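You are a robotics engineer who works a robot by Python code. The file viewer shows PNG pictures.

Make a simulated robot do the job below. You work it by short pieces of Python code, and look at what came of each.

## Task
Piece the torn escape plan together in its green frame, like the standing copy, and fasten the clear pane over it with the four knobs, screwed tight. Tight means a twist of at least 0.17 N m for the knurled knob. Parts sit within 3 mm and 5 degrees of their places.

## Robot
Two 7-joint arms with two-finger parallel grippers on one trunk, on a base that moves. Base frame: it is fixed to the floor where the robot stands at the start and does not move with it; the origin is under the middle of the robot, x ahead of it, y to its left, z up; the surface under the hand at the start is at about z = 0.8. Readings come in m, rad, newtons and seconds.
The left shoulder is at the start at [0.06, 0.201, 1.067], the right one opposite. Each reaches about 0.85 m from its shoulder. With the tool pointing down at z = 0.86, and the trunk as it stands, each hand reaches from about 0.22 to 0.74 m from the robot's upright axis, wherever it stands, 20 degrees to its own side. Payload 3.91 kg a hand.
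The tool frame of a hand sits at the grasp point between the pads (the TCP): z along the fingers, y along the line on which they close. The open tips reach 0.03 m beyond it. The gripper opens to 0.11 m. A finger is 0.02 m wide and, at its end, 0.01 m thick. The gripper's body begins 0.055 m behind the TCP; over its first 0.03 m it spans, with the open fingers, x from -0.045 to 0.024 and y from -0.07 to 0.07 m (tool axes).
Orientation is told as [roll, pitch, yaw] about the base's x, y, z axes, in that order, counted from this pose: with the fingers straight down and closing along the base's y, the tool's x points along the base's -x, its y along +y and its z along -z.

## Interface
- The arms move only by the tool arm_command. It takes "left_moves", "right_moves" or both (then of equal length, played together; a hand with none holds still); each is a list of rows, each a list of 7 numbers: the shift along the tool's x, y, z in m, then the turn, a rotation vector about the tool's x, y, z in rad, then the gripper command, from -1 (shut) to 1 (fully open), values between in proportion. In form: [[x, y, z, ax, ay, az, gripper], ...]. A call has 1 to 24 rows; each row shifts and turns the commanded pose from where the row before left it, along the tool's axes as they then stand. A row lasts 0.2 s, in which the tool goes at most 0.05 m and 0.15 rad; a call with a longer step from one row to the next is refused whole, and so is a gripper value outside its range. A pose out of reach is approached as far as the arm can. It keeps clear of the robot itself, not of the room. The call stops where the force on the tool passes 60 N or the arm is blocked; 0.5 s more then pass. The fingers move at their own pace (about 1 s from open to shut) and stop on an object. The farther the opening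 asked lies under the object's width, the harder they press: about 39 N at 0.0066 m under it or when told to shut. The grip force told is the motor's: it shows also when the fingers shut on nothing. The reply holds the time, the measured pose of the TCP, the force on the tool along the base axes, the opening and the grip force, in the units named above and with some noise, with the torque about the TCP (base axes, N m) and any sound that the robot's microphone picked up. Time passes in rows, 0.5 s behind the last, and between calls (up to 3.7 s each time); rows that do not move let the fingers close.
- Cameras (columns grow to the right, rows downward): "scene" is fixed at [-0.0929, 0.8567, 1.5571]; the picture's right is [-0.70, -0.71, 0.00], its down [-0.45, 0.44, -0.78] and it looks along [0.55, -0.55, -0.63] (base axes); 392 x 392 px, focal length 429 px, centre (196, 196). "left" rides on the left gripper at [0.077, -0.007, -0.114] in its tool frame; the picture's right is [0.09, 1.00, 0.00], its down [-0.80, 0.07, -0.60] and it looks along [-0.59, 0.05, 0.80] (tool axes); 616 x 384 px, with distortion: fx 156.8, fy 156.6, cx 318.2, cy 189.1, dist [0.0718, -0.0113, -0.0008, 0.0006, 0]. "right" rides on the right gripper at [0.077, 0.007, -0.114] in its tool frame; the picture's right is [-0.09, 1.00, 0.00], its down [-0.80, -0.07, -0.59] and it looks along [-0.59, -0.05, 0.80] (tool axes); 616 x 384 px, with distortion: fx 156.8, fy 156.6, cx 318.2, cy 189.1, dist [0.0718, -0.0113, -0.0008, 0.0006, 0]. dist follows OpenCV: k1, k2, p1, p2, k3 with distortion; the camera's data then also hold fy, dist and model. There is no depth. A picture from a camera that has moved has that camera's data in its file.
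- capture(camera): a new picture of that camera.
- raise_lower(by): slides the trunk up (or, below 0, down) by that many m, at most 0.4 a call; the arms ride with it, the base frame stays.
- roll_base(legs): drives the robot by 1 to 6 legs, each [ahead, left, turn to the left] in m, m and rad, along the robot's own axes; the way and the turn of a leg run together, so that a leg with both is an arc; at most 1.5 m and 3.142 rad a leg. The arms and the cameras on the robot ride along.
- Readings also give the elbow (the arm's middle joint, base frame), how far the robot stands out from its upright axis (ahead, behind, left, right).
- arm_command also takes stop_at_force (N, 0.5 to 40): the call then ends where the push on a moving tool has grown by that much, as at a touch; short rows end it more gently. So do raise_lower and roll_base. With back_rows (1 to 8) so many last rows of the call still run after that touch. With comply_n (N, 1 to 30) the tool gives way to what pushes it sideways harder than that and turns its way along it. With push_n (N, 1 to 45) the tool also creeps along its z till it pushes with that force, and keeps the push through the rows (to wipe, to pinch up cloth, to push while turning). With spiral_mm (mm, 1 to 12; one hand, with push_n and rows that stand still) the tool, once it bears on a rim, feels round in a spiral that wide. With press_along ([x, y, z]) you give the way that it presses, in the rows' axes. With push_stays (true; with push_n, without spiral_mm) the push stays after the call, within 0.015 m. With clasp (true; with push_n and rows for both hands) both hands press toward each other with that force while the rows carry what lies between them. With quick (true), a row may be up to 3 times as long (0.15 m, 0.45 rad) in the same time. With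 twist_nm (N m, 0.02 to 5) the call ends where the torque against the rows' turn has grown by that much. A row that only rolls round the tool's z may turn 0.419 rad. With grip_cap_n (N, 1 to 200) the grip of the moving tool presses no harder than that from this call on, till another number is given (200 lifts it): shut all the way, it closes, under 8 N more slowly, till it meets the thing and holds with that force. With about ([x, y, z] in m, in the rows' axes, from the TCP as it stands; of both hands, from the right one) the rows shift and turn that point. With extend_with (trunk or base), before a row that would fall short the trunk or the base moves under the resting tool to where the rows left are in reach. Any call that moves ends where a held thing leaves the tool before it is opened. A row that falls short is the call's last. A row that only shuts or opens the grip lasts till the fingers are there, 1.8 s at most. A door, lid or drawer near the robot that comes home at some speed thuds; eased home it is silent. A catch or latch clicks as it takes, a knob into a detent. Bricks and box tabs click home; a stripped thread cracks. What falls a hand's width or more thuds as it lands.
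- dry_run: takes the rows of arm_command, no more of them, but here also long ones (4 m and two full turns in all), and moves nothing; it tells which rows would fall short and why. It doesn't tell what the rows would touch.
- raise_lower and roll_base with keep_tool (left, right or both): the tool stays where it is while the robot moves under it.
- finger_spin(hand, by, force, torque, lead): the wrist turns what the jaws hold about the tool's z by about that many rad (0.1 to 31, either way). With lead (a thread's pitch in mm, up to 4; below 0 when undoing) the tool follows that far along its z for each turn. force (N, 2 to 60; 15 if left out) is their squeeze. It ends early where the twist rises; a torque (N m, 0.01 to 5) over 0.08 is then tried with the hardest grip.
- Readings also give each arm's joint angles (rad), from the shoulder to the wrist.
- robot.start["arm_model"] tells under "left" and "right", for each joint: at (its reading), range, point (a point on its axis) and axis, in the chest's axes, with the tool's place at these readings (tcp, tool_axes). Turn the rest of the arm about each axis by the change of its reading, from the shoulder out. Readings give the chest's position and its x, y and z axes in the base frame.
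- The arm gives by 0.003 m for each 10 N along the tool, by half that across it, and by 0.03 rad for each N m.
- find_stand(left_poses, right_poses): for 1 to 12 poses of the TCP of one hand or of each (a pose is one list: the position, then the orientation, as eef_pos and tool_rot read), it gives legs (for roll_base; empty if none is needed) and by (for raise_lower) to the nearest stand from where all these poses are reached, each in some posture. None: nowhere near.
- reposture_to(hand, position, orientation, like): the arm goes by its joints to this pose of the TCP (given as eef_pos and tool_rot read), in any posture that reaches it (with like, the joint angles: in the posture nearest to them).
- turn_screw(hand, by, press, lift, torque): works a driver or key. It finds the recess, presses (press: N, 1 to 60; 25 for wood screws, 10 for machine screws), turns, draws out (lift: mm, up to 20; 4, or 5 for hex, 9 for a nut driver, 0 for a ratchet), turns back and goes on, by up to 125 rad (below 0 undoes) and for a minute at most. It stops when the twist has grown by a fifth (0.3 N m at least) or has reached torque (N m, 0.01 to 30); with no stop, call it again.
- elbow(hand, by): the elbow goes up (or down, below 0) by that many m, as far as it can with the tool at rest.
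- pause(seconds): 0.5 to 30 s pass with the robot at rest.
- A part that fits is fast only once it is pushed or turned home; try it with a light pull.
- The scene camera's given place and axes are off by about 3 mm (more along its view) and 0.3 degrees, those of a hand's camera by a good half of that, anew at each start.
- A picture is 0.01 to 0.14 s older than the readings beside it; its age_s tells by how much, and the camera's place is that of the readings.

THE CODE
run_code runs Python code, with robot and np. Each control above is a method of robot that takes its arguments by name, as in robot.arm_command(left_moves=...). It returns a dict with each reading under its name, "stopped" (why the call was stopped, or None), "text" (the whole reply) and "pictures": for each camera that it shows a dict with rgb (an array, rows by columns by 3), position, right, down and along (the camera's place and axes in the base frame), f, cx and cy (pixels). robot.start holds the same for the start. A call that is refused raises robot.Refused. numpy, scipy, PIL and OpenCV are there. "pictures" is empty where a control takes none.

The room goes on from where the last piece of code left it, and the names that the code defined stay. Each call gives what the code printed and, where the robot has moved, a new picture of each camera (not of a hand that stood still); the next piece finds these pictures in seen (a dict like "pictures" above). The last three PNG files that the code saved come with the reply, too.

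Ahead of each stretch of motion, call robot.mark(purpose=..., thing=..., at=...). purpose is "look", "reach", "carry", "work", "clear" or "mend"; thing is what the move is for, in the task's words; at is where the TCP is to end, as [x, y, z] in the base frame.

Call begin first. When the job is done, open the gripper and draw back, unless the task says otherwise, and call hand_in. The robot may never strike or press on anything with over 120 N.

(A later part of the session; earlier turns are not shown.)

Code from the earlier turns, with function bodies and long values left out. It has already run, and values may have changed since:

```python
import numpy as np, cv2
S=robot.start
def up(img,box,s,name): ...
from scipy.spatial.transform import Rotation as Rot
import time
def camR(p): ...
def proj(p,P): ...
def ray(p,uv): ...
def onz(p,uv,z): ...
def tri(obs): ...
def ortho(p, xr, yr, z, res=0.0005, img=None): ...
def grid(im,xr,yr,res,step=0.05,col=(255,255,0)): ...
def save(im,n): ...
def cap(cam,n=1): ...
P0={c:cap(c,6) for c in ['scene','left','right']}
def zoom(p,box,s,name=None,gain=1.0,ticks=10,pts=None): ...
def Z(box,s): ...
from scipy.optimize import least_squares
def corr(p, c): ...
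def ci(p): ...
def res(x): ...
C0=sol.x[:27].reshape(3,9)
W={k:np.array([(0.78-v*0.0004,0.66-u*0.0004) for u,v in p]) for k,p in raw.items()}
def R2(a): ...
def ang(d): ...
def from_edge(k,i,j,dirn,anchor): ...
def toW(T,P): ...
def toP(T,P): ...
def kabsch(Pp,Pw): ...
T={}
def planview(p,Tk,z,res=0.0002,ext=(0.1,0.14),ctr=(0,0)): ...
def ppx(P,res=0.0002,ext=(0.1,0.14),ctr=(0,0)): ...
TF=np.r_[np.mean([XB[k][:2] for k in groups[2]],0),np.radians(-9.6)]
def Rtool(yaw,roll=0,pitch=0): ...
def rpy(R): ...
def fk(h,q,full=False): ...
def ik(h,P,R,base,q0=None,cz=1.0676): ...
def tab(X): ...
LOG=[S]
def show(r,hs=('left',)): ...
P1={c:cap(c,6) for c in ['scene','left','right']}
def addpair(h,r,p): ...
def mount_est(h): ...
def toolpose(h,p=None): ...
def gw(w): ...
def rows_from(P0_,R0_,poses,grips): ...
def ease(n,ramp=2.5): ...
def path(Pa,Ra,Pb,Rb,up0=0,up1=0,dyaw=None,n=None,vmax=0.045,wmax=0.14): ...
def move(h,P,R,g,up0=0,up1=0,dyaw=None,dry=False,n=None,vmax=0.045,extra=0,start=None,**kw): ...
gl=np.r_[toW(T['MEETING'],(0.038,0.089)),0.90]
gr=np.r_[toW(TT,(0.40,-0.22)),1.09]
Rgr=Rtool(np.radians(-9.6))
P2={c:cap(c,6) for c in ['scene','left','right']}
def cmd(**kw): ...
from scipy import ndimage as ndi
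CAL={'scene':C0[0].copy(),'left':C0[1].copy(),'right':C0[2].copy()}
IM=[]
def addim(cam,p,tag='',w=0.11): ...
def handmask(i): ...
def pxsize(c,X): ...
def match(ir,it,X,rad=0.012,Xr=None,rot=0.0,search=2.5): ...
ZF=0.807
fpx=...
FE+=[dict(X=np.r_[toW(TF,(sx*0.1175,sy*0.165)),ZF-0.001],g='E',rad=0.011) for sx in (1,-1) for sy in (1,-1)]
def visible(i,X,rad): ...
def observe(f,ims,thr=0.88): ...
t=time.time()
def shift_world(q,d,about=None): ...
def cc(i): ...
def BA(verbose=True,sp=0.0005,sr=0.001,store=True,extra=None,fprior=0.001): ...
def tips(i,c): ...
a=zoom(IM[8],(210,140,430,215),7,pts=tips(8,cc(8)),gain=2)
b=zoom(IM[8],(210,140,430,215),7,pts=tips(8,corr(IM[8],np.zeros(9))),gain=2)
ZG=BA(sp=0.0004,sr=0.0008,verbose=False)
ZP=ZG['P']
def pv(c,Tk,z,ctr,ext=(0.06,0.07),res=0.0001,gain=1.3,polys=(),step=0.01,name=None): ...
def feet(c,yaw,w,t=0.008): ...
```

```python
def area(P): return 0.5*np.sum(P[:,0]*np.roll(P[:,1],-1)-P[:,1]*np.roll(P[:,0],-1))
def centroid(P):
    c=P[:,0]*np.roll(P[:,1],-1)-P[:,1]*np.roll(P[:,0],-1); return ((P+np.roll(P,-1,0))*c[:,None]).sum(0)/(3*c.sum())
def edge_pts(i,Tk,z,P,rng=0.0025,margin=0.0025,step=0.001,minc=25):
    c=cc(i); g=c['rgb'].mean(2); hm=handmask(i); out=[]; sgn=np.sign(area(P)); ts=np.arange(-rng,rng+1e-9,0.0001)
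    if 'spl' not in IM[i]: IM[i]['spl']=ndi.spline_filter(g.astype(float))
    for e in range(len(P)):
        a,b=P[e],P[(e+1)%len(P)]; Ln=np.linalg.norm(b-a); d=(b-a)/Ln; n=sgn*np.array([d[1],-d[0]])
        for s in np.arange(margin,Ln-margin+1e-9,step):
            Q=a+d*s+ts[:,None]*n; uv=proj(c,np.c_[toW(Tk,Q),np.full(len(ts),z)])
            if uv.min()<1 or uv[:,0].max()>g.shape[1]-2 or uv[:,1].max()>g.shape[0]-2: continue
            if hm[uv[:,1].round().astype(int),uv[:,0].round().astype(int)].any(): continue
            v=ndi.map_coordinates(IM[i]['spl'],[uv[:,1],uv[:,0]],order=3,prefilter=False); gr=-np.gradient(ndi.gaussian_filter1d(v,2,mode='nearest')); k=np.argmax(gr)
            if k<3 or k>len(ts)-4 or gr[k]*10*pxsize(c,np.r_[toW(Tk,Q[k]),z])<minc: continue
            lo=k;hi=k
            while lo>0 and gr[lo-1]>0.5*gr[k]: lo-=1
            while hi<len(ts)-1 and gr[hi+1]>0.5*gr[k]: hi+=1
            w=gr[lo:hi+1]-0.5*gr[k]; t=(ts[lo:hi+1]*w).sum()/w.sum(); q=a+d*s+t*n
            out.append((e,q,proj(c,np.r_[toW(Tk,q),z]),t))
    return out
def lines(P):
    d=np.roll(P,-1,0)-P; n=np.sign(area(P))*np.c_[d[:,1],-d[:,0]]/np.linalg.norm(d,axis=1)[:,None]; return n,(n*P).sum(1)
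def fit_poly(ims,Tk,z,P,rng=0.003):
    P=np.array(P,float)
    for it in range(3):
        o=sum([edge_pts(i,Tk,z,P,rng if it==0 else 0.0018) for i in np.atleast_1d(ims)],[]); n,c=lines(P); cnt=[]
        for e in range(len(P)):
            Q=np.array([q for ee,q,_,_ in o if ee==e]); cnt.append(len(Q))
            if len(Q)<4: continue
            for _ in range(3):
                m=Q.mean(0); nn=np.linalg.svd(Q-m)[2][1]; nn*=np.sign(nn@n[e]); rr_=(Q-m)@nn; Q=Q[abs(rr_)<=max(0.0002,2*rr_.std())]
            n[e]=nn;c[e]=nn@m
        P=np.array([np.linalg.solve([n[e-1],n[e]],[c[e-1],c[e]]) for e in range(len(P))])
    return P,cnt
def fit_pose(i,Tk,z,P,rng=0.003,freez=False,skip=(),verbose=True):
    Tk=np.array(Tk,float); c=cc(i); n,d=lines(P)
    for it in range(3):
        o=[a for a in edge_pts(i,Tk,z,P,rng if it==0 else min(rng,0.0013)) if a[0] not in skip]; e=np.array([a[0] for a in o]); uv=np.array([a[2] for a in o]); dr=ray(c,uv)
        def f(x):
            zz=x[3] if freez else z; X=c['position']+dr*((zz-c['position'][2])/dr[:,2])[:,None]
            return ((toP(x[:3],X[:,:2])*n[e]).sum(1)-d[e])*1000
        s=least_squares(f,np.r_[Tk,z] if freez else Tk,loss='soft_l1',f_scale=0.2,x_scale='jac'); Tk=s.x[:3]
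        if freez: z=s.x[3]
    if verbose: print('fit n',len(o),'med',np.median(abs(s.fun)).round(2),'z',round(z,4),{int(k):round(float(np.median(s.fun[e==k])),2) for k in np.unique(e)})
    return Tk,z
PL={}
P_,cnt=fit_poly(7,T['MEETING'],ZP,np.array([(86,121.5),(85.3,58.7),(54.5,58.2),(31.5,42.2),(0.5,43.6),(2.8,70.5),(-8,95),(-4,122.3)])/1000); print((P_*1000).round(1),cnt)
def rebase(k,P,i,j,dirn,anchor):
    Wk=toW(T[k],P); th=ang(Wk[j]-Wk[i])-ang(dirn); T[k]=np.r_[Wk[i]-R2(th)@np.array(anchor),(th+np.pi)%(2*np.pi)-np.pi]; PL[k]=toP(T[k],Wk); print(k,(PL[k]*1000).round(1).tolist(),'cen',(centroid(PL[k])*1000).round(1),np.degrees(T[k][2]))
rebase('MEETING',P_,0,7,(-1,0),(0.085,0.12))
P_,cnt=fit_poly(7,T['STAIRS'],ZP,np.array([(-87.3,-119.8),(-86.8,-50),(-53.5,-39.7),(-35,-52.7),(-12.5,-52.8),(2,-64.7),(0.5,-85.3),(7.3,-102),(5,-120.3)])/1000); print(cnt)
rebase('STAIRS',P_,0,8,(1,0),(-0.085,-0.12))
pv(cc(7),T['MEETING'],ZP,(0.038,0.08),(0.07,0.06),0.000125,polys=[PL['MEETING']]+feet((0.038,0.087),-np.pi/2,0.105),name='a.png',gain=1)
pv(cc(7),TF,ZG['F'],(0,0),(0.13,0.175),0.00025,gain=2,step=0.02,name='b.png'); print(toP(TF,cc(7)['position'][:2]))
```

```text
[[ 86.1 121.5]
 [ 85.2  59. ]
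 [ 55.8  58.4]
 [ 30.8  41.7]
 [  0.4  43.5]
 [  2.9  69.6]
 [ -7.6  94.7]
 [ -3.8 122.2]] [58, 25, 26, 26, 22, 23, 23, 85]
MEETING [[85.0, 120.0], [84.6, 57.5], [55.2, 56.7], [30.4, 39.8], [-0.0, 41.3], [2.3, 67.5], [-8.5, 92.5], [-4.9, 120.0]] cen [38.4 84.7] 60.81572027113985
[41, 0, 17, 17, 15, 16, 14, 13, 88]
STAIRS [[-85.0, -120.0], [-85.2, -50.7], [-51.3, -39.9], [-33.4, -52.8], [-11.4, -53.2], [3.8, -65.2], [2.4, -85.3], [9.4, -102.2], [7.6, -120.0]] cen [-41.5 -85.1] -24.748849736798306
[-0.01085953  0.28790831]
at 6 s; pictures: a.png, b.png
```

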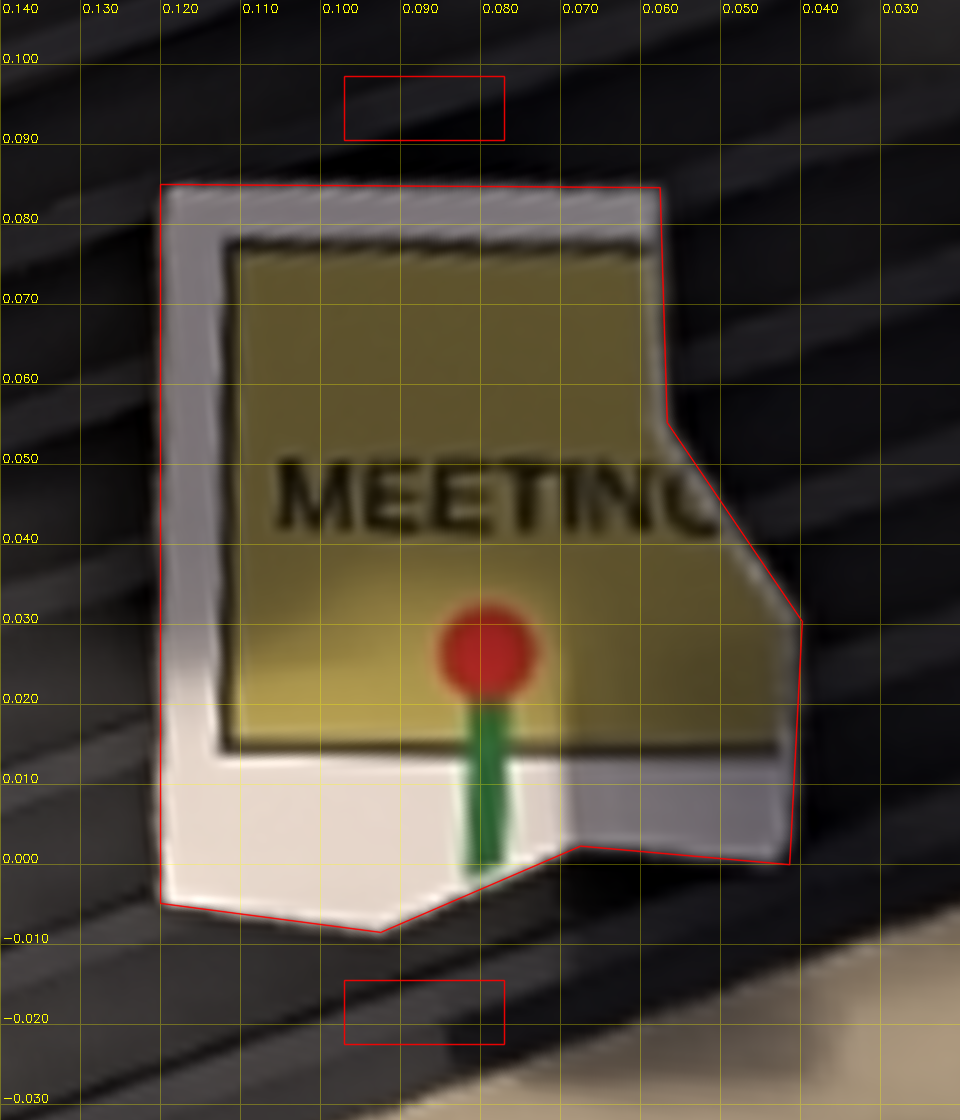

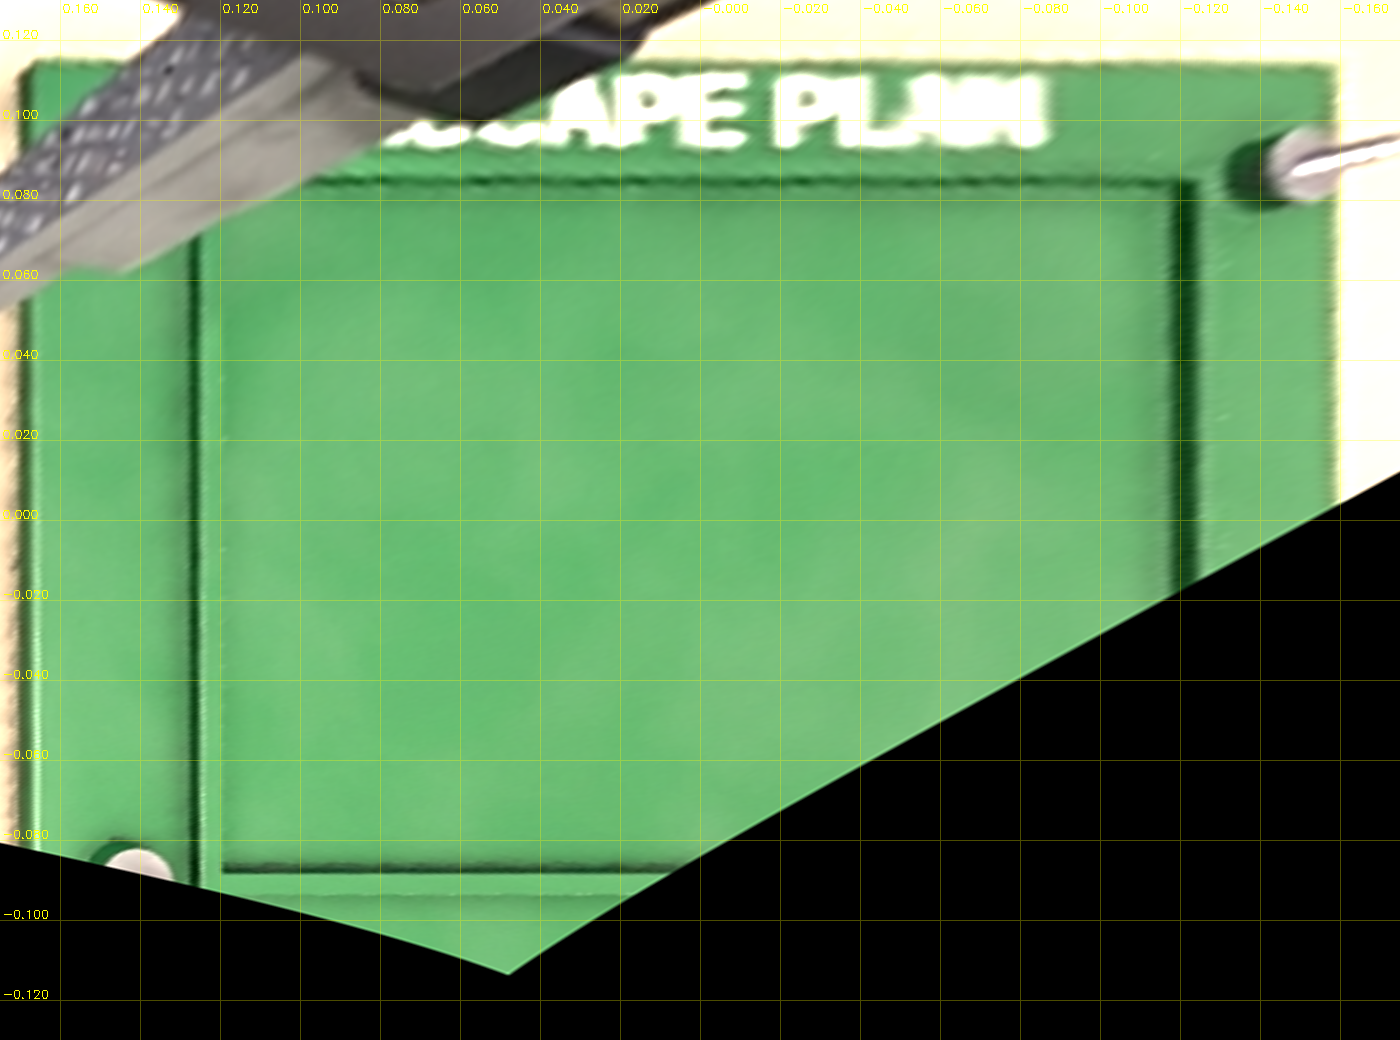

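```python
g=np.r_[toW(T['MEETING'],(0.0383,0.089)),0.846]; Rg=Rtool(T['MEETING'][2]-np.pi/2)
r=move('left',g,Rg,gw(0.105),vmax=0.025)
i=addim('left',cap('left',6),'MEET low',r['left_grip_width']); print(i)
Tn,_=fit_pose(i,T['MEETING'],ZP,PL['MEETING']); Pn,Rn=toolpose('left'); print(toP(Tn,Pn[:2]),fit_pose(i,T['MEETING'],ZP,PL['MEETING'],freez=True))
if abs(toP(Tn,Pn[:2])[0]-0.0383)<0.003:
    r=cmd(left_moves=[[0,0,0.0008,0,0,0,gw(0.105)]]*12,stop_at_force=2.5); show(r); Pn,Rn=toolpose('left'); print(Pn,rpy(Rn))
    i=addim('left',cap('left',6),'MEET touch',r['left_grip_width']); print(i,fit_pose(i,T['MEETING'],ZP,PL['MEETING'],freez=True),T['MEETING'])
zoom(IM[i],(220,100,420,220),7.5,'c.png',ticks=10,gain=1.4)
```

```text
stopped: None clock 6.8
left [0.522, 0.3135, 0.8449] [0.002, 0.004, -0.51] F [0.2, -0.5, 0.3] T [-0.03, -0.04, 0.03] w 0.1051 0.0 q [-0.028, 0.709, -0.054, 1.922, -0.593, 0.592, 0.148]
  > left joints allow a turn about the tool's z of: [3.491, -4.189]
rows 4 at [0.5219 0.3132 0.8448] [  0.06   0.06 -29.19] err mm [-1.58  1.9  -1.18] deg [ 0.09  0.02 -0.01]
9
fit n 247 med 0.4 z 0.8164 {0: -0.39, 1: -0.03, 2: -0.62, 4: -0.11, 5: -0.74, 6: -0.79, 7: -0.17}
fit n 250 med 0.19 z 0.8145 {0: 0.0, 1: 0.13, 2: -0.1, 4: 0.17, 5: -0.05, 6: -0.11, 7: 0.01}
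[0.0402588  0.08986059] (array([0.58206274, 0.23430043, 1.06635464]), np.float64(0.8145470916249726))
stopped: stopped in row 11 (left hand): the force on the tool changed by as much as was asked; the commanded pose now lies on the row's line, as far along as the tool got clock 9.4
left [0.5244, 0.3115, 0.8417] [0.002, 0.005, -0.51] F [-0.7, 0.3, 0.2] T [-0.02, 0.0, -0.01] w 0.1051 0.0 q [-0.028, 0.724, -0.059, 1.913, -0.595, 0.581, 0.152]
  > left joints allow a turn about the tool's z of: [3.491, -4.189]
  > stopped in row 11 (left hand): the force on the tool changed by as much as was asked; the commanded pose now lies on the row's line, as far along as the tool got
[0.52315265 0.31135127 0.84133371] [ 0.00119026  0.00227265 -0.5101885 ]
fit n 242 med 0.18 z 0.8163 {0: 0.0, 1: 0.1, 2: -0.17, 4: 0.17, 5: -0.07, 6: -0.08, 7: -0.03}
10 (array([0.58180873, 0.23362482, 1.06606484]), np.float64(0.8163311832810765)) [0.58248889 0.23449445 1.06143456]
at 9 s; pictures: scene, left, c.png
```

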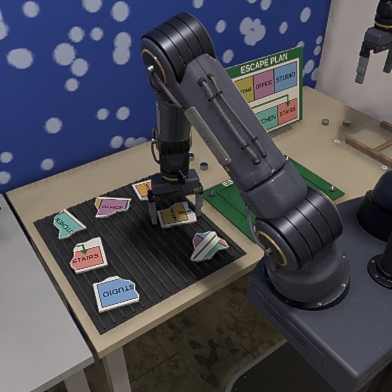

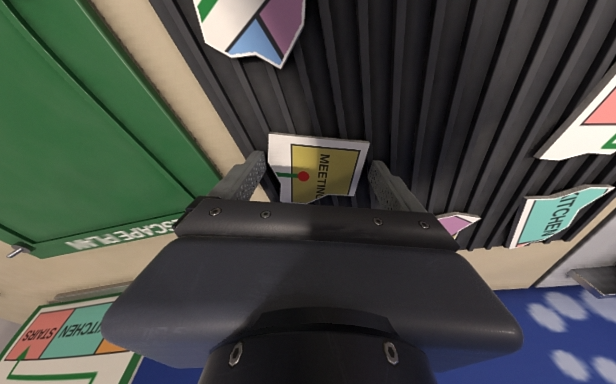

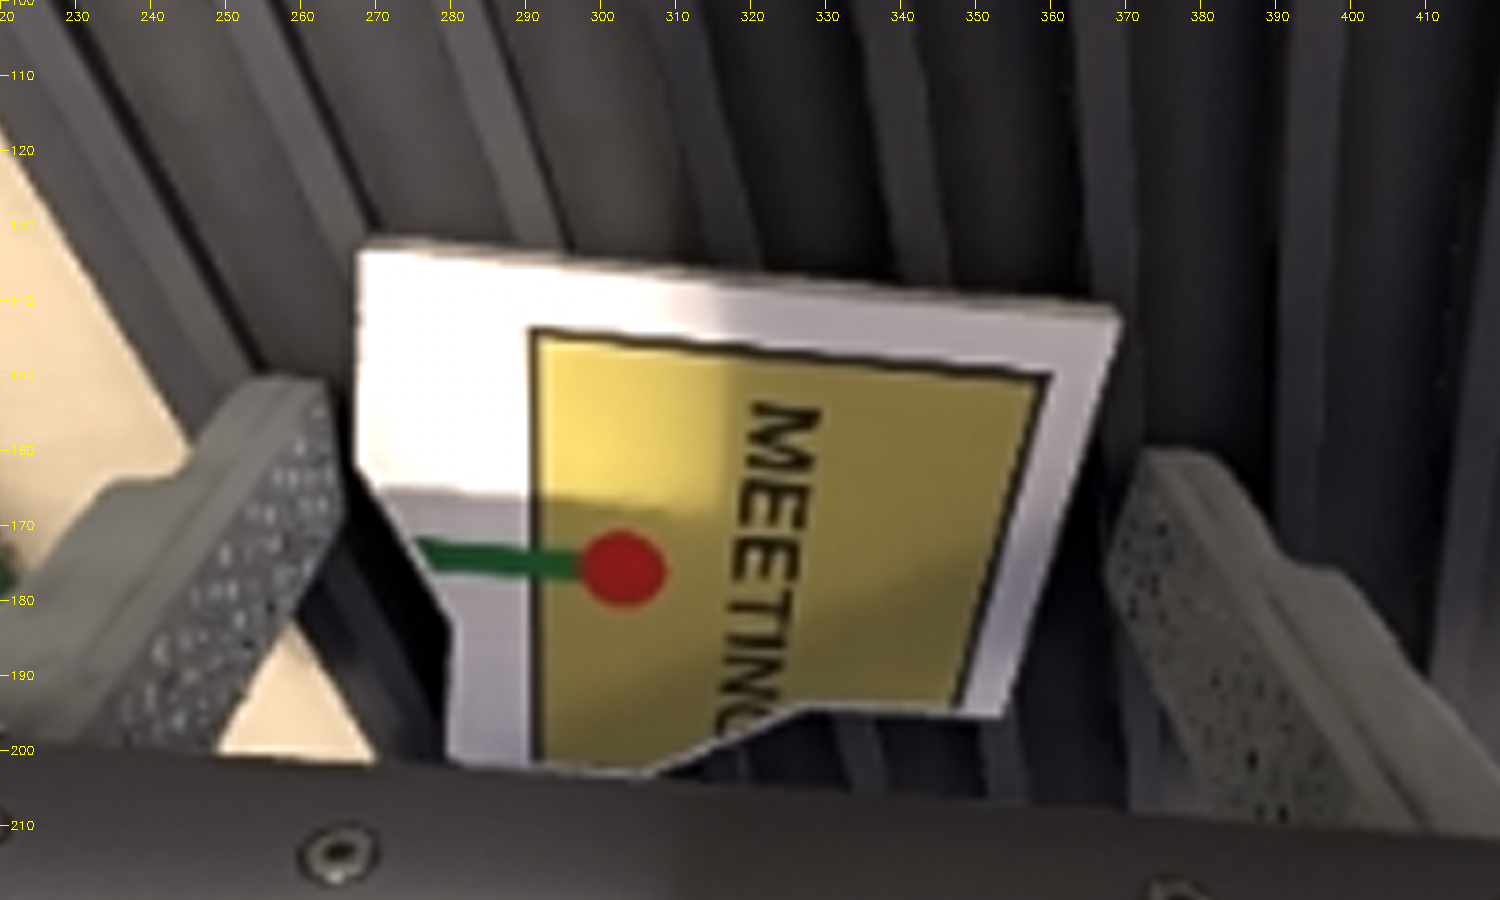

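```python
def observe_new(i,search=5,thr=0.88):
    n=0
    for f in FE:
        if f.get('gone') or 'ref' not in f or not visible(i,f['X'],f['rad']*0.8): continue
        X=onz(cc(f['ref']),f['obs'][f['ref']][0],f['X'][2])[0]
        m=match(f['ref'],i,f['X'],f['rad'],Xr=X,search=search)
        if m is not None and m[1]>thr: f['obs'][i]=m; n+=1
        else: f['obs'].pop(i,None)
    return n
# extra marks on the near pieces
for k,ps in {'MEETING':[(0.046,0.102),(0.046,0.085),(0.046,0.068),(0.014,0.079),(0.078,0.06)],'STAIRS':[(-0.05,-0.1),(-0.05,-0.05),(-0.005,-0.077)]}.items():
    FE+=[dict(X=np.r_[toW(T[k],p),ZP],g='P',rad=0.009) for p in ps]
FE+=[dict(X=np.array([0.78-v*0.0004,0.66-u*0.0004,ZP]),g='P',rad=0.009) for u,v in [(845,850),(915,890)]]
for f in FE:
    if 'obs' not in f: observe(f,[1,2,3,4,5,7,8,0])
print(observe_new(9),observe_new(10))
ZG=BA(sp=0.0008,sr=0.0012,verbose=False)
for f in FE: observe(f,[1,2,3,4,5,7,8,0,9,10])
ZG=BA(sp=0.0008,sr=0.0012)
def vispose(i):
    q=shift_world(IM[i],IM[i].get('d',np.zeros(6))); return toolpose(IM[i]['cam'],q)
for i in (1,4,7,9,10):
    P,R=vispose(i); P2_,R2_=toolpose('left',IM[i]); print(i,P.round(4),(rpy(R)*1000).round(1),'reported',P2_.round(4),(rpy(R2_)*1000).round(1))
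print(gl,g); mount_est('left');
```

```text
19 19
cost 104.0
scene [-3.24  0.55  0.19  0.07  2.63  1.51 -0.12  0.08  0.53] sd [1.73 1.87 1.28 1.78 1.76 2.12 0.49 0.48 1.  ]
left [ 0.37 -1.53 -0.4   1.89  0.68 -0.15  0.38  0.24 -0.57] sd [1.13 1.16 1.41 1.23 1.19 1.28 0.18 0.24 0.97]
right [-1.33  1.89  2.57  1.38 -0.47 -0.96  0.09 -0.15 -0.16] sd [1.36 1.28 1.5  1.33 1.33 1.3  0.28 0.28 0.96]
{'E': (0.8091, 0.0015), 'F': (0.811, 0.0015), 'P': (0.8163, 0.0015)}
cost 124.5
scene [-2.98  1.13  0.84 -0.27  2.63  1.48 -0.1   0.05  0.44] sd [1.71 1.84 1.28 1.76 1.74 2.11 0.48 0.48 0.99]
left [-0.37 -2.28  0.13  1.82  0.75 -0.08  0.43  0.26 -0.64] sd [1.12 1.14 1.41 1.23 1.19 1.27 0.18 0.23 0.98]
right [-0.81  1.56  2.7   1.31 -0.29 -0.82  0.1  -0.21 -0.04] sd [1.36 1.26 1.51 1.32 1.32 1.29 0.28 0.28 0.95]
{'E': (0.809, 0.0015), 'F': (0.8112, 0.0015), 'P': (0.8163, 0.0015)}
0 scene P0 27 mean [-0.01 -0.01] med [0.05 0.06] 
1 left P0 28 mean [-0.03 -0.01] med [0.04 0.05] [-1.01 -0.36  0.51 -0.78  0.21  0.26]
2 right P0 28 mean [ 0.01 -0.01] med [0.07 0.05] [-0.36  0.75 -0.2  -0.41  0.8   1.12]
3 scene P1 24 mean [-0.   -0.01] med [0.04 0.06] 
4 left P1 35 mean [-0.03 -0.  ] med [0.06 0.04] [ 0.14  0.89 -0.98 -0.44 -0.61 -0.23]
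5 right P1 35 mean [0.01 0.01] med [0.04 0.06] [ 0.48 -1.35  0.02 -0.42  0.05 -0.76]
7 left P2 29 mean [-0.    0.01] med [0.03 0.04] [ 0.42  0.13 -0.69  0.28 -0.23 -0.56]
8 right P2 12 mean [ 0.06 -0.  ] med [0.02 0.06] [ 0.14  0.18  0.01  0.65 -0.6  -0.13]
9 left MEET low 22 mean [ 0.02 -0.02] med [0.03 0.05] [ 0.35 -0.31  0.01  0.47 -0.16  1.4 ]
10 left MEET touch 19 mean [ 0.02 -0.02] med [0.02 0.04] [-0.46 -0.67  0.89  0.67  0.52 -0.47]
1 [0.4066 0.4082 1.095 ] [-1.  -0.4  0.5] reported [0.4073 0.4081 1.0947] [0. 0. 0.]
4 [0.5289 0.5217 1.0947] [  -2.8    1.7 -161.3] reported [0.5295 0.5223 1.095 ] [  -2.8    0.8 -160.3]
7 [0.5221 0.3078 0.8991] [   2.     0.1 -500.8] reported [0.5218 0.308  0.8996] [   1.7   -0.2 -500.1]
9 [0.5224 0.3131 0.8462] [   1.6    1.  -509.4] reported [0.5219 0.3132 0.8448] [   1.1    1.1 -509.5]
10 [0.5239 0.3119 0.8409] [   1.1    1.5 -509.3] reported [0.5232 0.3114 0.8413] [   1.2    2.3 -510.2]
[0.52456406 0.30945803 0.9       ] [0.52346276 0.31133069 0.846     ]
left 5 [ 0.077  -0.0066 -0.1144] [0.001  0.0007 0.0008] [ 0.0003 -0.002  -0.0006] [0.0012 0.0014 0.0007]
at 9 s; pictures: none, as the robot has not moved
```

```python
ZP=ZG['P']
def localize(i,fs=None,search=5,verbose=True,sp=0.001,sr=0.0012):
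    IM[i].pop('d',None)
    for it in range(2):
        observe_new(i,search if it==0 else 1.25)
        o=[(f['X'],f['obs'][i][0],0.5 if f['g']=='E' else 0.1) for f in FE if i in f.get('obs',{}) and len(f['obs'])>2]
        if not o: print('no marks'); return
        X=np.array([a[0] for a in o]);uv=np.array([a[1] for a in o]);sg=np.array([a[2] for a in o])[:,None]; q=corr(IM[i],CAL[IM[i]['cam']])
        s=least_squares(lambda d:np.r_[((proj(shift_world(q,d),X)-uv)/sg).ravel(),d[:3]/sr,d[3:]/sp],np.zeros(6),x_scale=0.001,loss='soft_l1',f_scale=2); IM[i]['d']=s.x
    P,R=vispose(i)
    if verbose: print('im',i,'marks',len(o),'med px',np.median(abs(s.fun[:-6]*0.1)).round(2),'d',(s.x*1000).round(2),'sd',(np.sqrt(np.diag(np.linalg.inv(s.jac.T@s.jac)))*1000).round(2),'pose',P.round(4),np.degrees(rpy(R)).round(2))
    return P,R
def snap(tag,h='left',n=6):
    i=addim(h,cap(h,n),tag,LOG[-1][h+'_grip_width']); return i
T['MEETING'],_=fit_pose(10,T['MEETING'],ZP,PL['MEETING'])
P_,cnt=fit_poly([9,10],T['MEETING'],ZP,PL['MEETING'],0.0015); print(cnt); rebase('MEETING',P_,0,7,(-1,0),(0.085,0.12))
def gone(k):
    for f in FE:
        if f['g']=='P' and np.linalg.norm(f['X'][:2]-centroid(W[k]))<=min(np.linalg.norm(f['X'][:2]-centroid(W[j])) for j in W): f['gone']=True; f['piece']=k; f['plan']=toP(T[k],f['X'][:2])
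gone('MEETING')
r=cmd(left_moves=[[0,0,-0.001,0,0,0,gw(0.105)],[0,0,0,0,0,0,-1]],grip_cap_n=12); show(r)
i=snap('MEET grip'); P,R=localize(i); Tn,z=fit_pose(i,T['MEETING'],ZP,PL['MEETING'],freez=True); print(Tn,T['MEETING'],toP(Tn,P[:2]))
zoom(IM[i],(220,100,420,220),7.5,'c.png',ticks=10,gain=1.4)
```

```text
fit n 242 med 0.19 z 0.8163 {0: 0.0, 1: 0.09, 2: -0.16, 4: 0.19, 5: -0.05, 6: -0.1, 7: -0.02}
[118, 50, 25, 0, 37, 46, 40, 170]
MEETING [[85.0, 120.0], [83.2, 56.3], [53.8, 56.3], [29.1, 39.7], [-1.9, 41.7], [1.2, 67.9], [-9.3, 93.3], [-4.8, 120.0]] cen [37.8 84.6] 61.935178760704744
stopped: None clock 11.0
left [0.5243, 0.3114, 0.8412] [0.001, 0.004, -0.51] F [0.7, 0.2, -1.0] T [-0.03, 0.0, 0.0] w 0.0923 10.4 q [-0.026, 0.723, -0.056, 1.913, -0.593, 0.583, 0.148]
  > left joints allow a turn about the tool's z of: [3.491, -4.189]
im 11 marks 10 med px 0.03 d [-1.19  0.49  0.16 -0.93 -0.63  0.  ] sd [0.2  0.6  0.15 0.1  0.06 0.08] pose [0.5242 0.3119 0.8417] [ -0.02  -0.01 -29.21]
fit n 190 med 0.16 z 0.8179 {0: -0.03, 1: 0.09, 2: -0.0, 4: 0.0, 5: -0.19, 6: 0.1, 7: -0.01}
[0.58455825 0.23715162 1.06574238] [0.58435509 0.23537602 1.08097279] [0.03616684 0.08897371]
at 11 s; pictures: scene, left, c.png
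```

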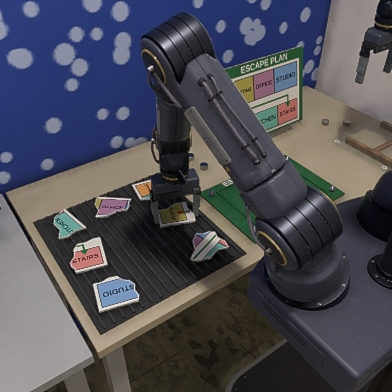

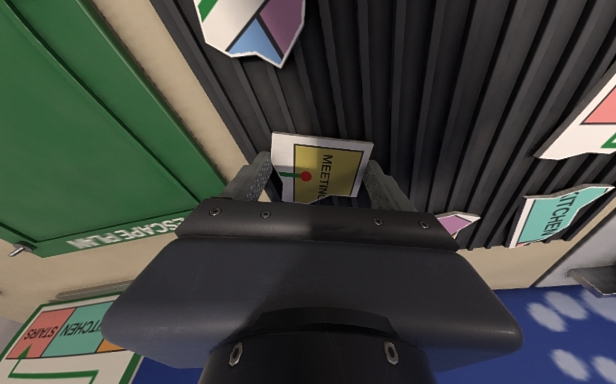

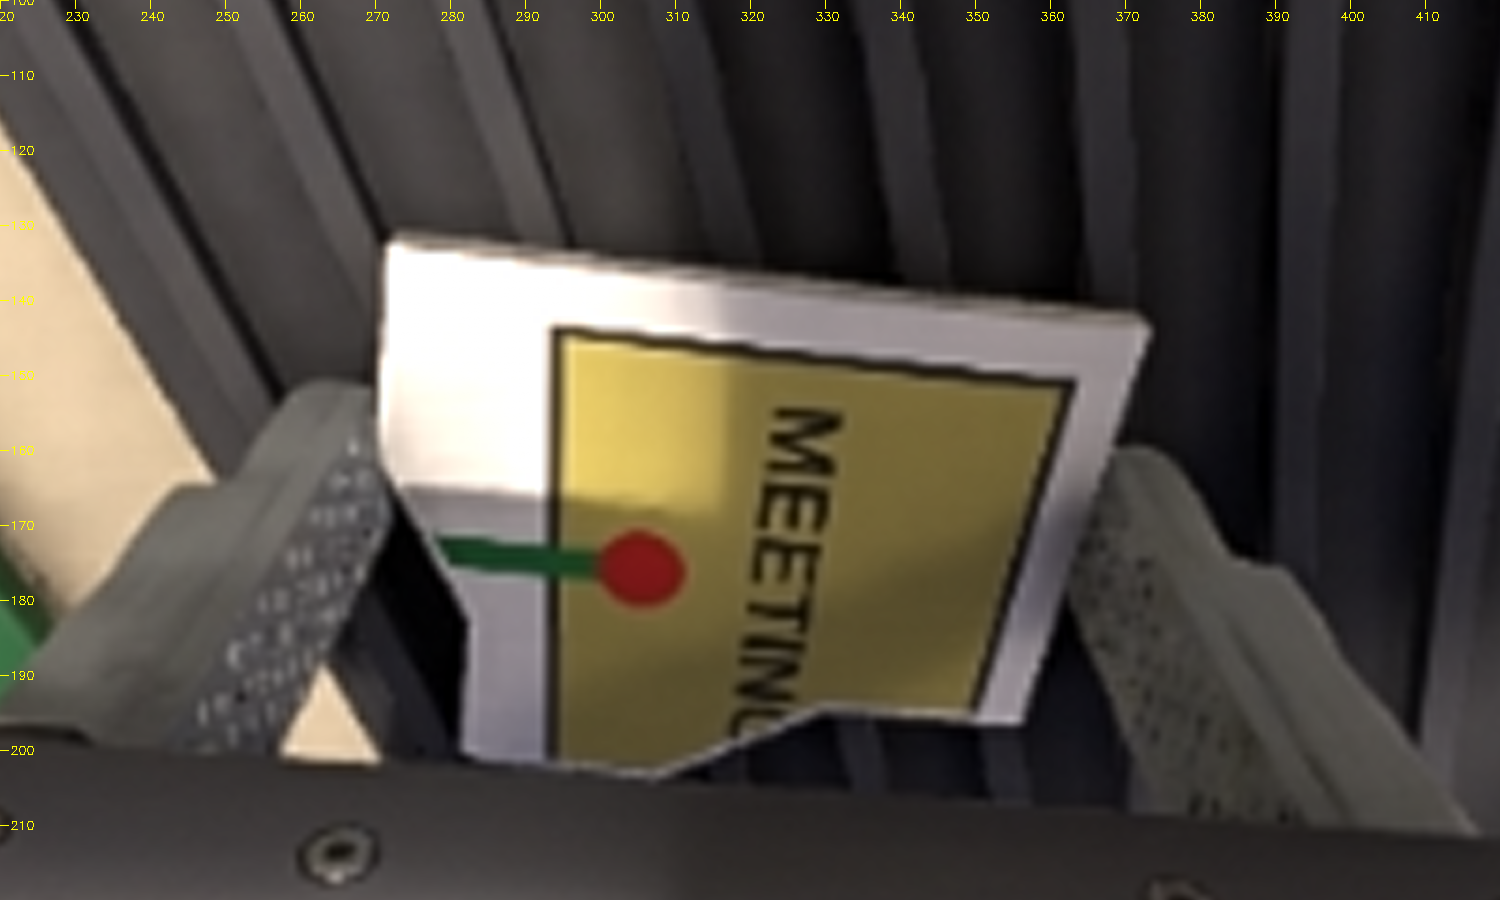

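```python
_edge0=edge_pts
def edge_pts(i,Tk,z,P,rng=0.0025,side=0.00025,**kw):
    c=cc(i); cp=toP(Tk,c['position'][:2]); hgt=c['position'][2]-z; n,_=lines(P); out=[]
    for a in _edge0(i,Tk,z,P,rng,**kw):
        sw=0.005*(n[a[0]]@(cp-a[1]))/hgt
        if sw<side or sw>0.004: out.append(a)
    return out
def fit_poly(views,P,rng=0.003):
    P=np.array(P,float)
    for it in range(3):
        o=[]
        for i,Tk,z in views:
            w=1/pxsize(cc(i),np.r_[toW(Tk,P.mean(0)),z])**4; o+=[(a[0],a[1],w) for a in edge_pts(i,Tk,z,P,rng if it==0 else 0.0018)]
        n,c=lines(P); cnt=[]
        for e in range(len(P)):
            Q=np.array([q for ee,q,_ in o if ee==e]); w=np.array([w for ee,_,w in o if ee==e]); cnt.append(len(Q))
            if len(Q)<4: continue
            Ln=np.linalg.norm(P[e]-P[(e+1)%len(P)])
            for _ in range(3):
                m=w@Q/w.sum(); nn=np.linalg.svd((Q-m)*np.sqrt(w)[:,None])[2][1]; nn*=np.sign(nn@n[e])
                if np.ptp(Q@[nn[1],-nn[0]])<0.5*(Ln-0.005): nn=n[e]
                rr_=(Q-m)@nn; ok=abs(rr_)<=max(0.0002,2*rr_.std()); Q=Q[ok]; w=w[ok]
            n[e]=nn;c[e]=nn@m
        P=np.array([np.linalg.solve([n[e-1],n[e]],[c[e-1],c[e]]) for e in range(len(P))])
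    return P,cnt
def track(ir,Tr,zr,it,Tk,z,P,dof=3,inset=0.0025,coarse=True,verbose=True,ret6=False):
    """pose of a piece in picture it, by direct alignment of its print with picture ir"""
    cr,ct=cc(ir),cc(it); res=0.0004; ctr=(P.max(0)+P.min(0))/2; ext=(P.max(0)-P.min(0))/2+0.004; cen=centroid(P)
    xs=ctr[0]+np.arange(ext[0],-ext[0],-res); ys=ctr[1]+np.arange(ext[1],-ext[1],-res); G=np.stack(np.meshgrid(xs,ys,indexing='ij'),-1)
    m=np.zeros(G.shape[:2],np.uint8); cv2.fillPoly(m,[ppx(P,res,ext,ctr).round().astype(np.int32)],1); m=ndi.distance_transform_edt(m)*res>inset
    def spl(i):
        if 'spl3' not in IM[i]: IM[i]['spl3']=[ndi.spline_filter(np.log(IM[i]['rgb'][...,k].astype(float)+40)) for k in range(3)]
        return IM[i]['spl3']
    def uvs(c,x):
        Q=G-cen; return proj(c,np.dstack([Q@R2(x[2]).T+x[:2],x[3]+Q@x[4:6]]))
    def samp(i,uv): return np.dstack([ndi.map_coordinates(s,[uv[...,1],uv[...,0]],order=3,prefilter=False,mode='nearest') for s in spl(i)])
    def vis(i,uv): return ndi.map_coordinates(handmask(i).astype(float),[uv[...,1],uv[...,0]],order=1,cval=1)<0.05
    xr=np.r_[toW(Tr,cen),Tr[2],zr,0,0]; x=np.r_[toW(Tk,cen),Tk[2],z,0,0]; ur=uvs(cr,xr); A=samp(ir,ur); m&=vis(ir,ur)&vis(it,uvs(ct,x)); mf=m.astype(float)[...,None]
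    def bl(I,s): return cv2.GaussianBlur(I*mf,(0,0),s)/(cv2.GaussianBlur(mf,(0,0),s)[...,None]+1e-9)
    def bp(I,s): v=(bl(I,s)-bl(I,s*3.5))[m].ravel(); return v/v.std()
    st=np.array([1e-4,1e-4,2e-3,2e-4,3e-3,3e-3])
    for s,nd,its in ([(8,3,5),(3.5,3,4)] if coarse else [])+[(1.5,dof,6)]:
        a=bp(A,s); f=lambda x:bp(samp(it,uvs(ct,x)),s)-a
        for _ in range(its):
            r0=f(x); J=np.array([(f(x+st*np.eye(6)[k])-r0) for k in range(nd)]).T; w=1/np.sqrt(1+(r0/0.5)**2)
            dx=np.linalg.lstsq(J*w[:,None],-r0*w,rcond=None)[0]; x[:nd]+=dx*st[:nd]
            if abs(dx).max()<0.05: break
    Tn=np.r_[x[:2]-R2(x[2])@cen,x[2]]
    if verbose: print('track',it,'ncc',round(1-0.5*np.mean(f(x)**2),3),'cen',x[:2].round(4),'deg',np.degrees(x[2]).round(2),'z',x[3].round(4),'tilt',np.degrees(x[4:]).round(2))
    return (Tn,x[3],x[4:]) if ret6 else (Tn,x[3])
k='MEETING'
PL[k]=np.array([[85.0,120.0],[84.6,57.5],[55.2,56.7],[30.4,39.8],[0,41.3],[2.3,67.5],[-8.5,92.5],[-4.9,120.0]])/1000
T[k],_=fit_pose(10,np.array([0.5825,0.2345,1.063]),ZP,PL[k])
for j in (7,9,11): track(10,T[k],ZP,j,T[k],ZP,PL[k],dof=6)
P_,cnt=fit_poly([(j,T[k],ZP) for j in (7,9,10)],PL[k],0.002); print((P_*1000).round(1).tolist(),cnt)
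def ridge(i,Tk,z,a,b,rng=0.003,sign=-1,ch=None,kind='ridge'):
    """offset of a dark line (or an edge) from the segment a-b, at its two ends, along the left normal"""
    c=cc(i); a,b=np.array(a),np.array(b); Ln=np.linalg.norm(b-a); d=(b-a)/Ln; n=np.array([-d[1],d[0]]); ts=np.arange(-rng,rng+1e-9,0.00005)
    g=c['rgb'].mean(2) if ch is None else c['rgb'][...,ch]; sp=ndi.spline_filter(g.astype(float)); o=[]
    for s in np.arange(0,Ln,0.0007):
        uv=proj(c,np.c_[toW(Tk,a+d*s+ts[:,None]*n),np.full(len(ts),z)])
        if uv.min()<1 or uv[:,0].max()>614 or uv[:,1].max()>382 or handmask(i)[uv[:,1].round().astype(int),uv[:,0].round().astype(int)].any(): continue
        v=ndi.map_coordinates(sp,[uv[:,1],uv[:,0]],order=3,prefilter=False)
        if kind=='edge': v=np.gradient(v)
        kk=np.argmax(sign*ndi.gaussian_filter1d(v,5,mode='nearest'))
        if 1<kk<len(ts)-2: o.append((s,ts[kk]))
    if len(o)<5: return None
    o=np.array(o); ok=abs(o[:,1]-np.median(o[:,1]))<0.0015
    for _ in range(3): p=np.polyfit(o[ok,0],o[ok,1],1); e=o[:,1]-np.polyval(p,o[:,0]); ok=abs(e)<max(0.00015,2*e[ok].std())
    return np.array([a+n*np.polyval(p,0),b+n*np.polyval(p,Ln)])
for j in (7,9,10): print(j,[ (ridge(j,T[k],ZP,a,b)*1000).round(2).tolist() for a,b in [((0.078,0.108),(0.078,0.063)),((0.0145,0.108),(0.0145,0.046)),((0.074,0.112),(0.018,0.112))]])
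```

```text
fit n 157 med 0.08 z 0.8163 {0: -0.0, 1: -0.06, 2: 0.0, 4: -0.0, 5: 0.05, 6: -0.08}
track 7 ncc 0.944 cen [0.5273 0.3084] deg 60.62 z 0.8166 tilt [-0.11  0.16]
track 9 ncc 0.972 cen [0.5274 0.3083] deg 60.62 z 0.8164 tilt [0.01 0.1 ]
track 11 ncc 0.971 cen [0.5286 0.3107] deg 60.14 z 0.818 tilt [1.03 0.52]
[[85.0, 120.0], [84.6, 57.5], [55.3, 56.8], [30.6, 39.7], [0.0, 41.2], [2.4, 67.4], [-8.6, 92.4], [-4.6, 120.0]] [174, 75, 50, 26, 59, 69, 63, 0]
7 [[[77.31, 108.0], [77.02, 63.0]], [[14.72, 108.0], [14.22, 46.0]], [[74.0, 111.28], [18.0, 111.65]]]
9 [[[77.46, 108.0], [77.03, 63.0]], [[14.67, 108.0], [14.38, 46.0]], [[74.0, 111.36], [18.0, 111.68]]]
10 [[[77.43, 108.0], [77.01, 63.0]], [[14.64, 108.0], [14.17, 46.0]], [[74.0, 111.35], [18.0, 111.68]]]
at 11 s; pictures: none, as the robot has not moved
```

```python
def comp(A,B): return np.r_[toW(A,B[:2]),A[2]+B[2]]
def inv(A): return np.r_[-R2(-A[2])@A[:2],-A[2]]
def redefine(k,D):
    # D: pose of the new plan frame in the old one
    T[k]=comp(T[k],D); PL[k]=toP(D,PL[k])
PL[k]=P_; a=np.radians(-0.4); redefine(k,np.r_[np.array([0.07745,0.11133])-R2(a)@np.array([0.0775,0.1124]),a]); PL[k][[0,7],1]=0.12; print((PL[k]*1000).round(1).tolist())
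REF={k:(10,T[k].copy(),ZP)}
CMD={'left':(np.array([0.5241,0.3118,0.8418]),Rtool(-0.5097)),'right':(gr.copy(),Rgr)}
def advance(h,rows):
    P,R=CMD[h]
    for w in rows: P=P+R@np.array(w[:3]); R=R@Rot.from_rotvec(w[3:6]).as_matrix()
    CMD[h]=(P,R)
def cmd(**kw):
    r=robot.arm_command(**kw); LOG.append(r)
    for h in ('left','right'):
        if h+'_moves' in kw:
            p=cap(h); addpair(h,r,p)
            if r['stopped']: P,R=toolpose(h,p); CMD[h]=((P+np.array(r[h+'_eef_pos']))/2,R)
            else: advance(h,kw[h+'_moves'])
    return r
def show(r,hs=('left',)):
    print('clock',r.get('clock'))
    for h in hs: print(h,r[h+'_eef_pos'],r[h+'_tool_rot'],'F',r[h+'_contact_force'],'T',r[h+'_wrist_torque'],'w',r[h+'_grip_width'],r[h+'_gripper_force'],'q',r[h+'_joint angles'])
    for l in r['text'].split('\n'):
        if l.split(':')[0] not in S and l.strip() and 'joints allow' not in l: print('  >',l)
def mrows(h,P,R,g,up0=0,up1=0,dyaw=None,n=None,vmax=0.045,extra=0,start=None):
    Pa,Ra=CMD[h] if start is None else start
    ps=path(Pa,Ra,P,R,up0,up1,dyaw,n,vmax); ps+=[ps[-1]]*extra
    gs=[g]*len(ps) if np.isscalar(g) else list(g)+[g[-1]]*(len(ps)-len(g))
    return rows_from(Pa,Ra,ps,gs)
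def move(h,P,R,g,up0=0,up1=0,dyaw=None,check=False,n=None,vmax=0.045,extra=0,**kw):
    rows=mrows(h,P,R,g,up0,up1,dyaw,n,vmax,extra)
    if check:
        tx=robot.dry_run(**{h+'_moves':rows})['text']
        if 'every row is in reach' not in tx: raise RuntimeError(tx)
    r=cmd(**{h+'_moves':rows},**kw); show(r,(h,)); Pn,Rn=toolpose(h)
    print('rows',len(rows),'err mm',((Pn-P)*1000).round(2),'deg',np.degrees(Rot.from_matrix(Rn@R.T).as_rotvec()).round(2)); return r
def se2(P,R): return np.r_[P[:2],rpy(R)[2]]
def mark(p,t,at): robot.mark(purpose=p,thing=t,at=[round(float(v),4) for v in at])
Tn,z=track(*REF[k],11,T[k],ZP,PL[k],dof=6); P,R=vispose(11)
G=comp(inv(Tn),se2(P,R)); print('tool in plan',G,P[2]-z)
tg=comp(TF,G); mark('carry','plan piece MEETING',[*tg[:2],0.842])
r=move('left',np.r_[tg[:2],0.853],Rtool(tg[2]),-1,0.06,0.05,check=True,vmax=0.035,extra=1)
i=snap('MEET hover'); localize(i)
zoom(IM[i],(0,0,616,230),2.5,'a.png',ticks=20,gain=1.3)
```

```text
[[85.0, 120.0], [85.0, 58.6], [55.7, 57.7], [31.2, 40.4], [0.5, 41.7], [2.7, 67.9], [-8.4, 92.9], [-4.7, 120.0]]
track 11 ncc 0.971 cen [0.529  0.3104] deg 59.74 z 0.818 tilt [1.02 0.53]
tool in plan [ 0.03742149  0.08993156 -1.55254092] 0.023755774861295875
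clock 13.8
left [0.4652, 0.136, 0.8508] [-0.003, -0.001, -1.72] F [0.4, 0.5, 1.6] T [0.0, -0.02, 0.01] w 0.0923 10.9 q [-0.267, 0.901, 0.237, 1.859, -0.805, 0.73, -0.426]
rows 13 err mm [-1.81  0.68 -1.53] deg [-0.04  0.13  0.11]
no marks
at 14 s; pictures: scene, left, a.png
```

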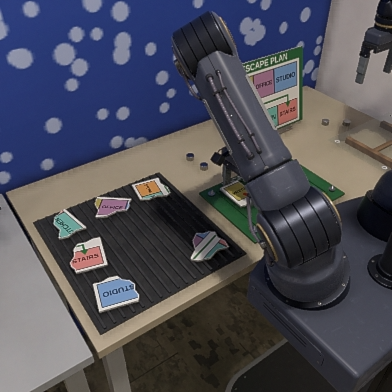

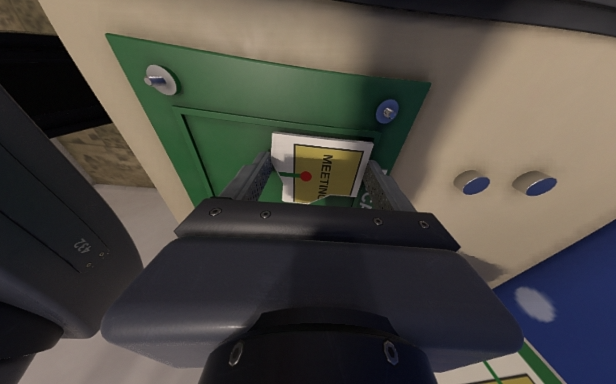

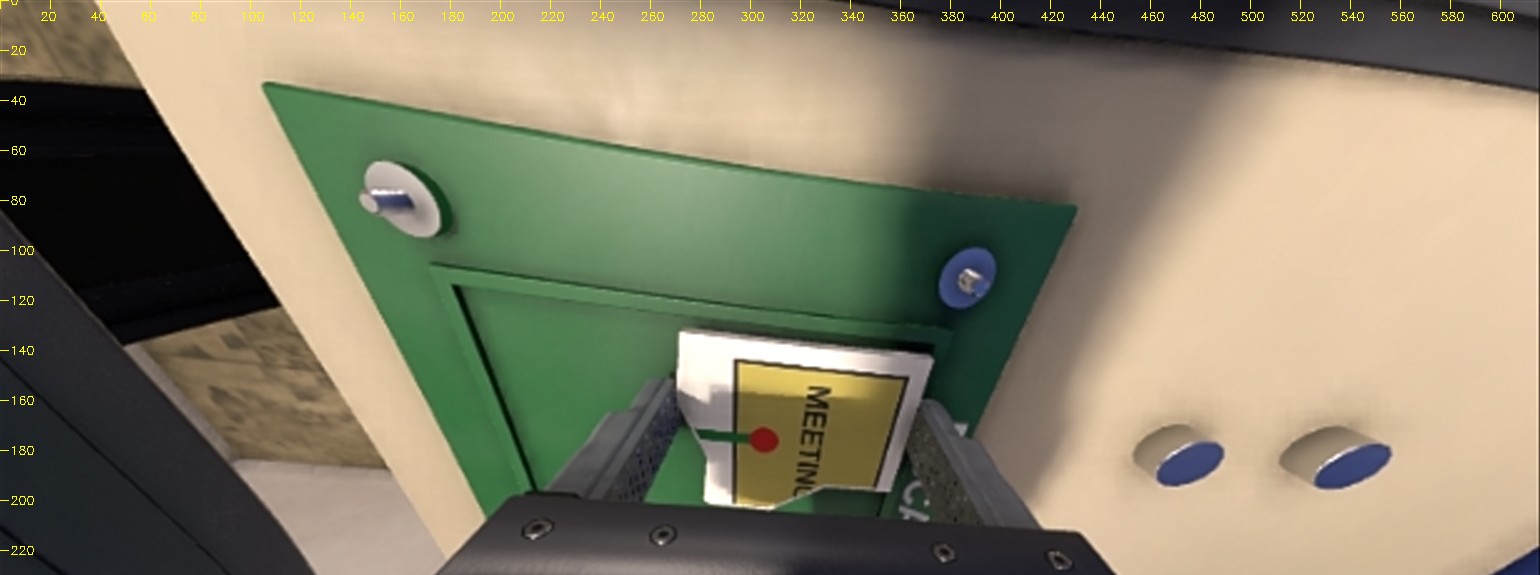

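```python
pv(cc(i),TF,0.8125,(0,0.11),(0.125,0.07),0.0002,gain=2,step=0.01,name='a.png'); print(toP(TF,cc(i)['position'][:2]),cc(i)['position'][2])
zoom(IM[i],(340,70,440,215),8,'b.png',gain=2.2); zoom(IM[i],(95,20,235,160),8,'c.png',gain=1.6)
```

```text
[0.02909452 0.16691715] 0.965908600790072
at 14 s; pictures: a.png, b.png, c.png
```

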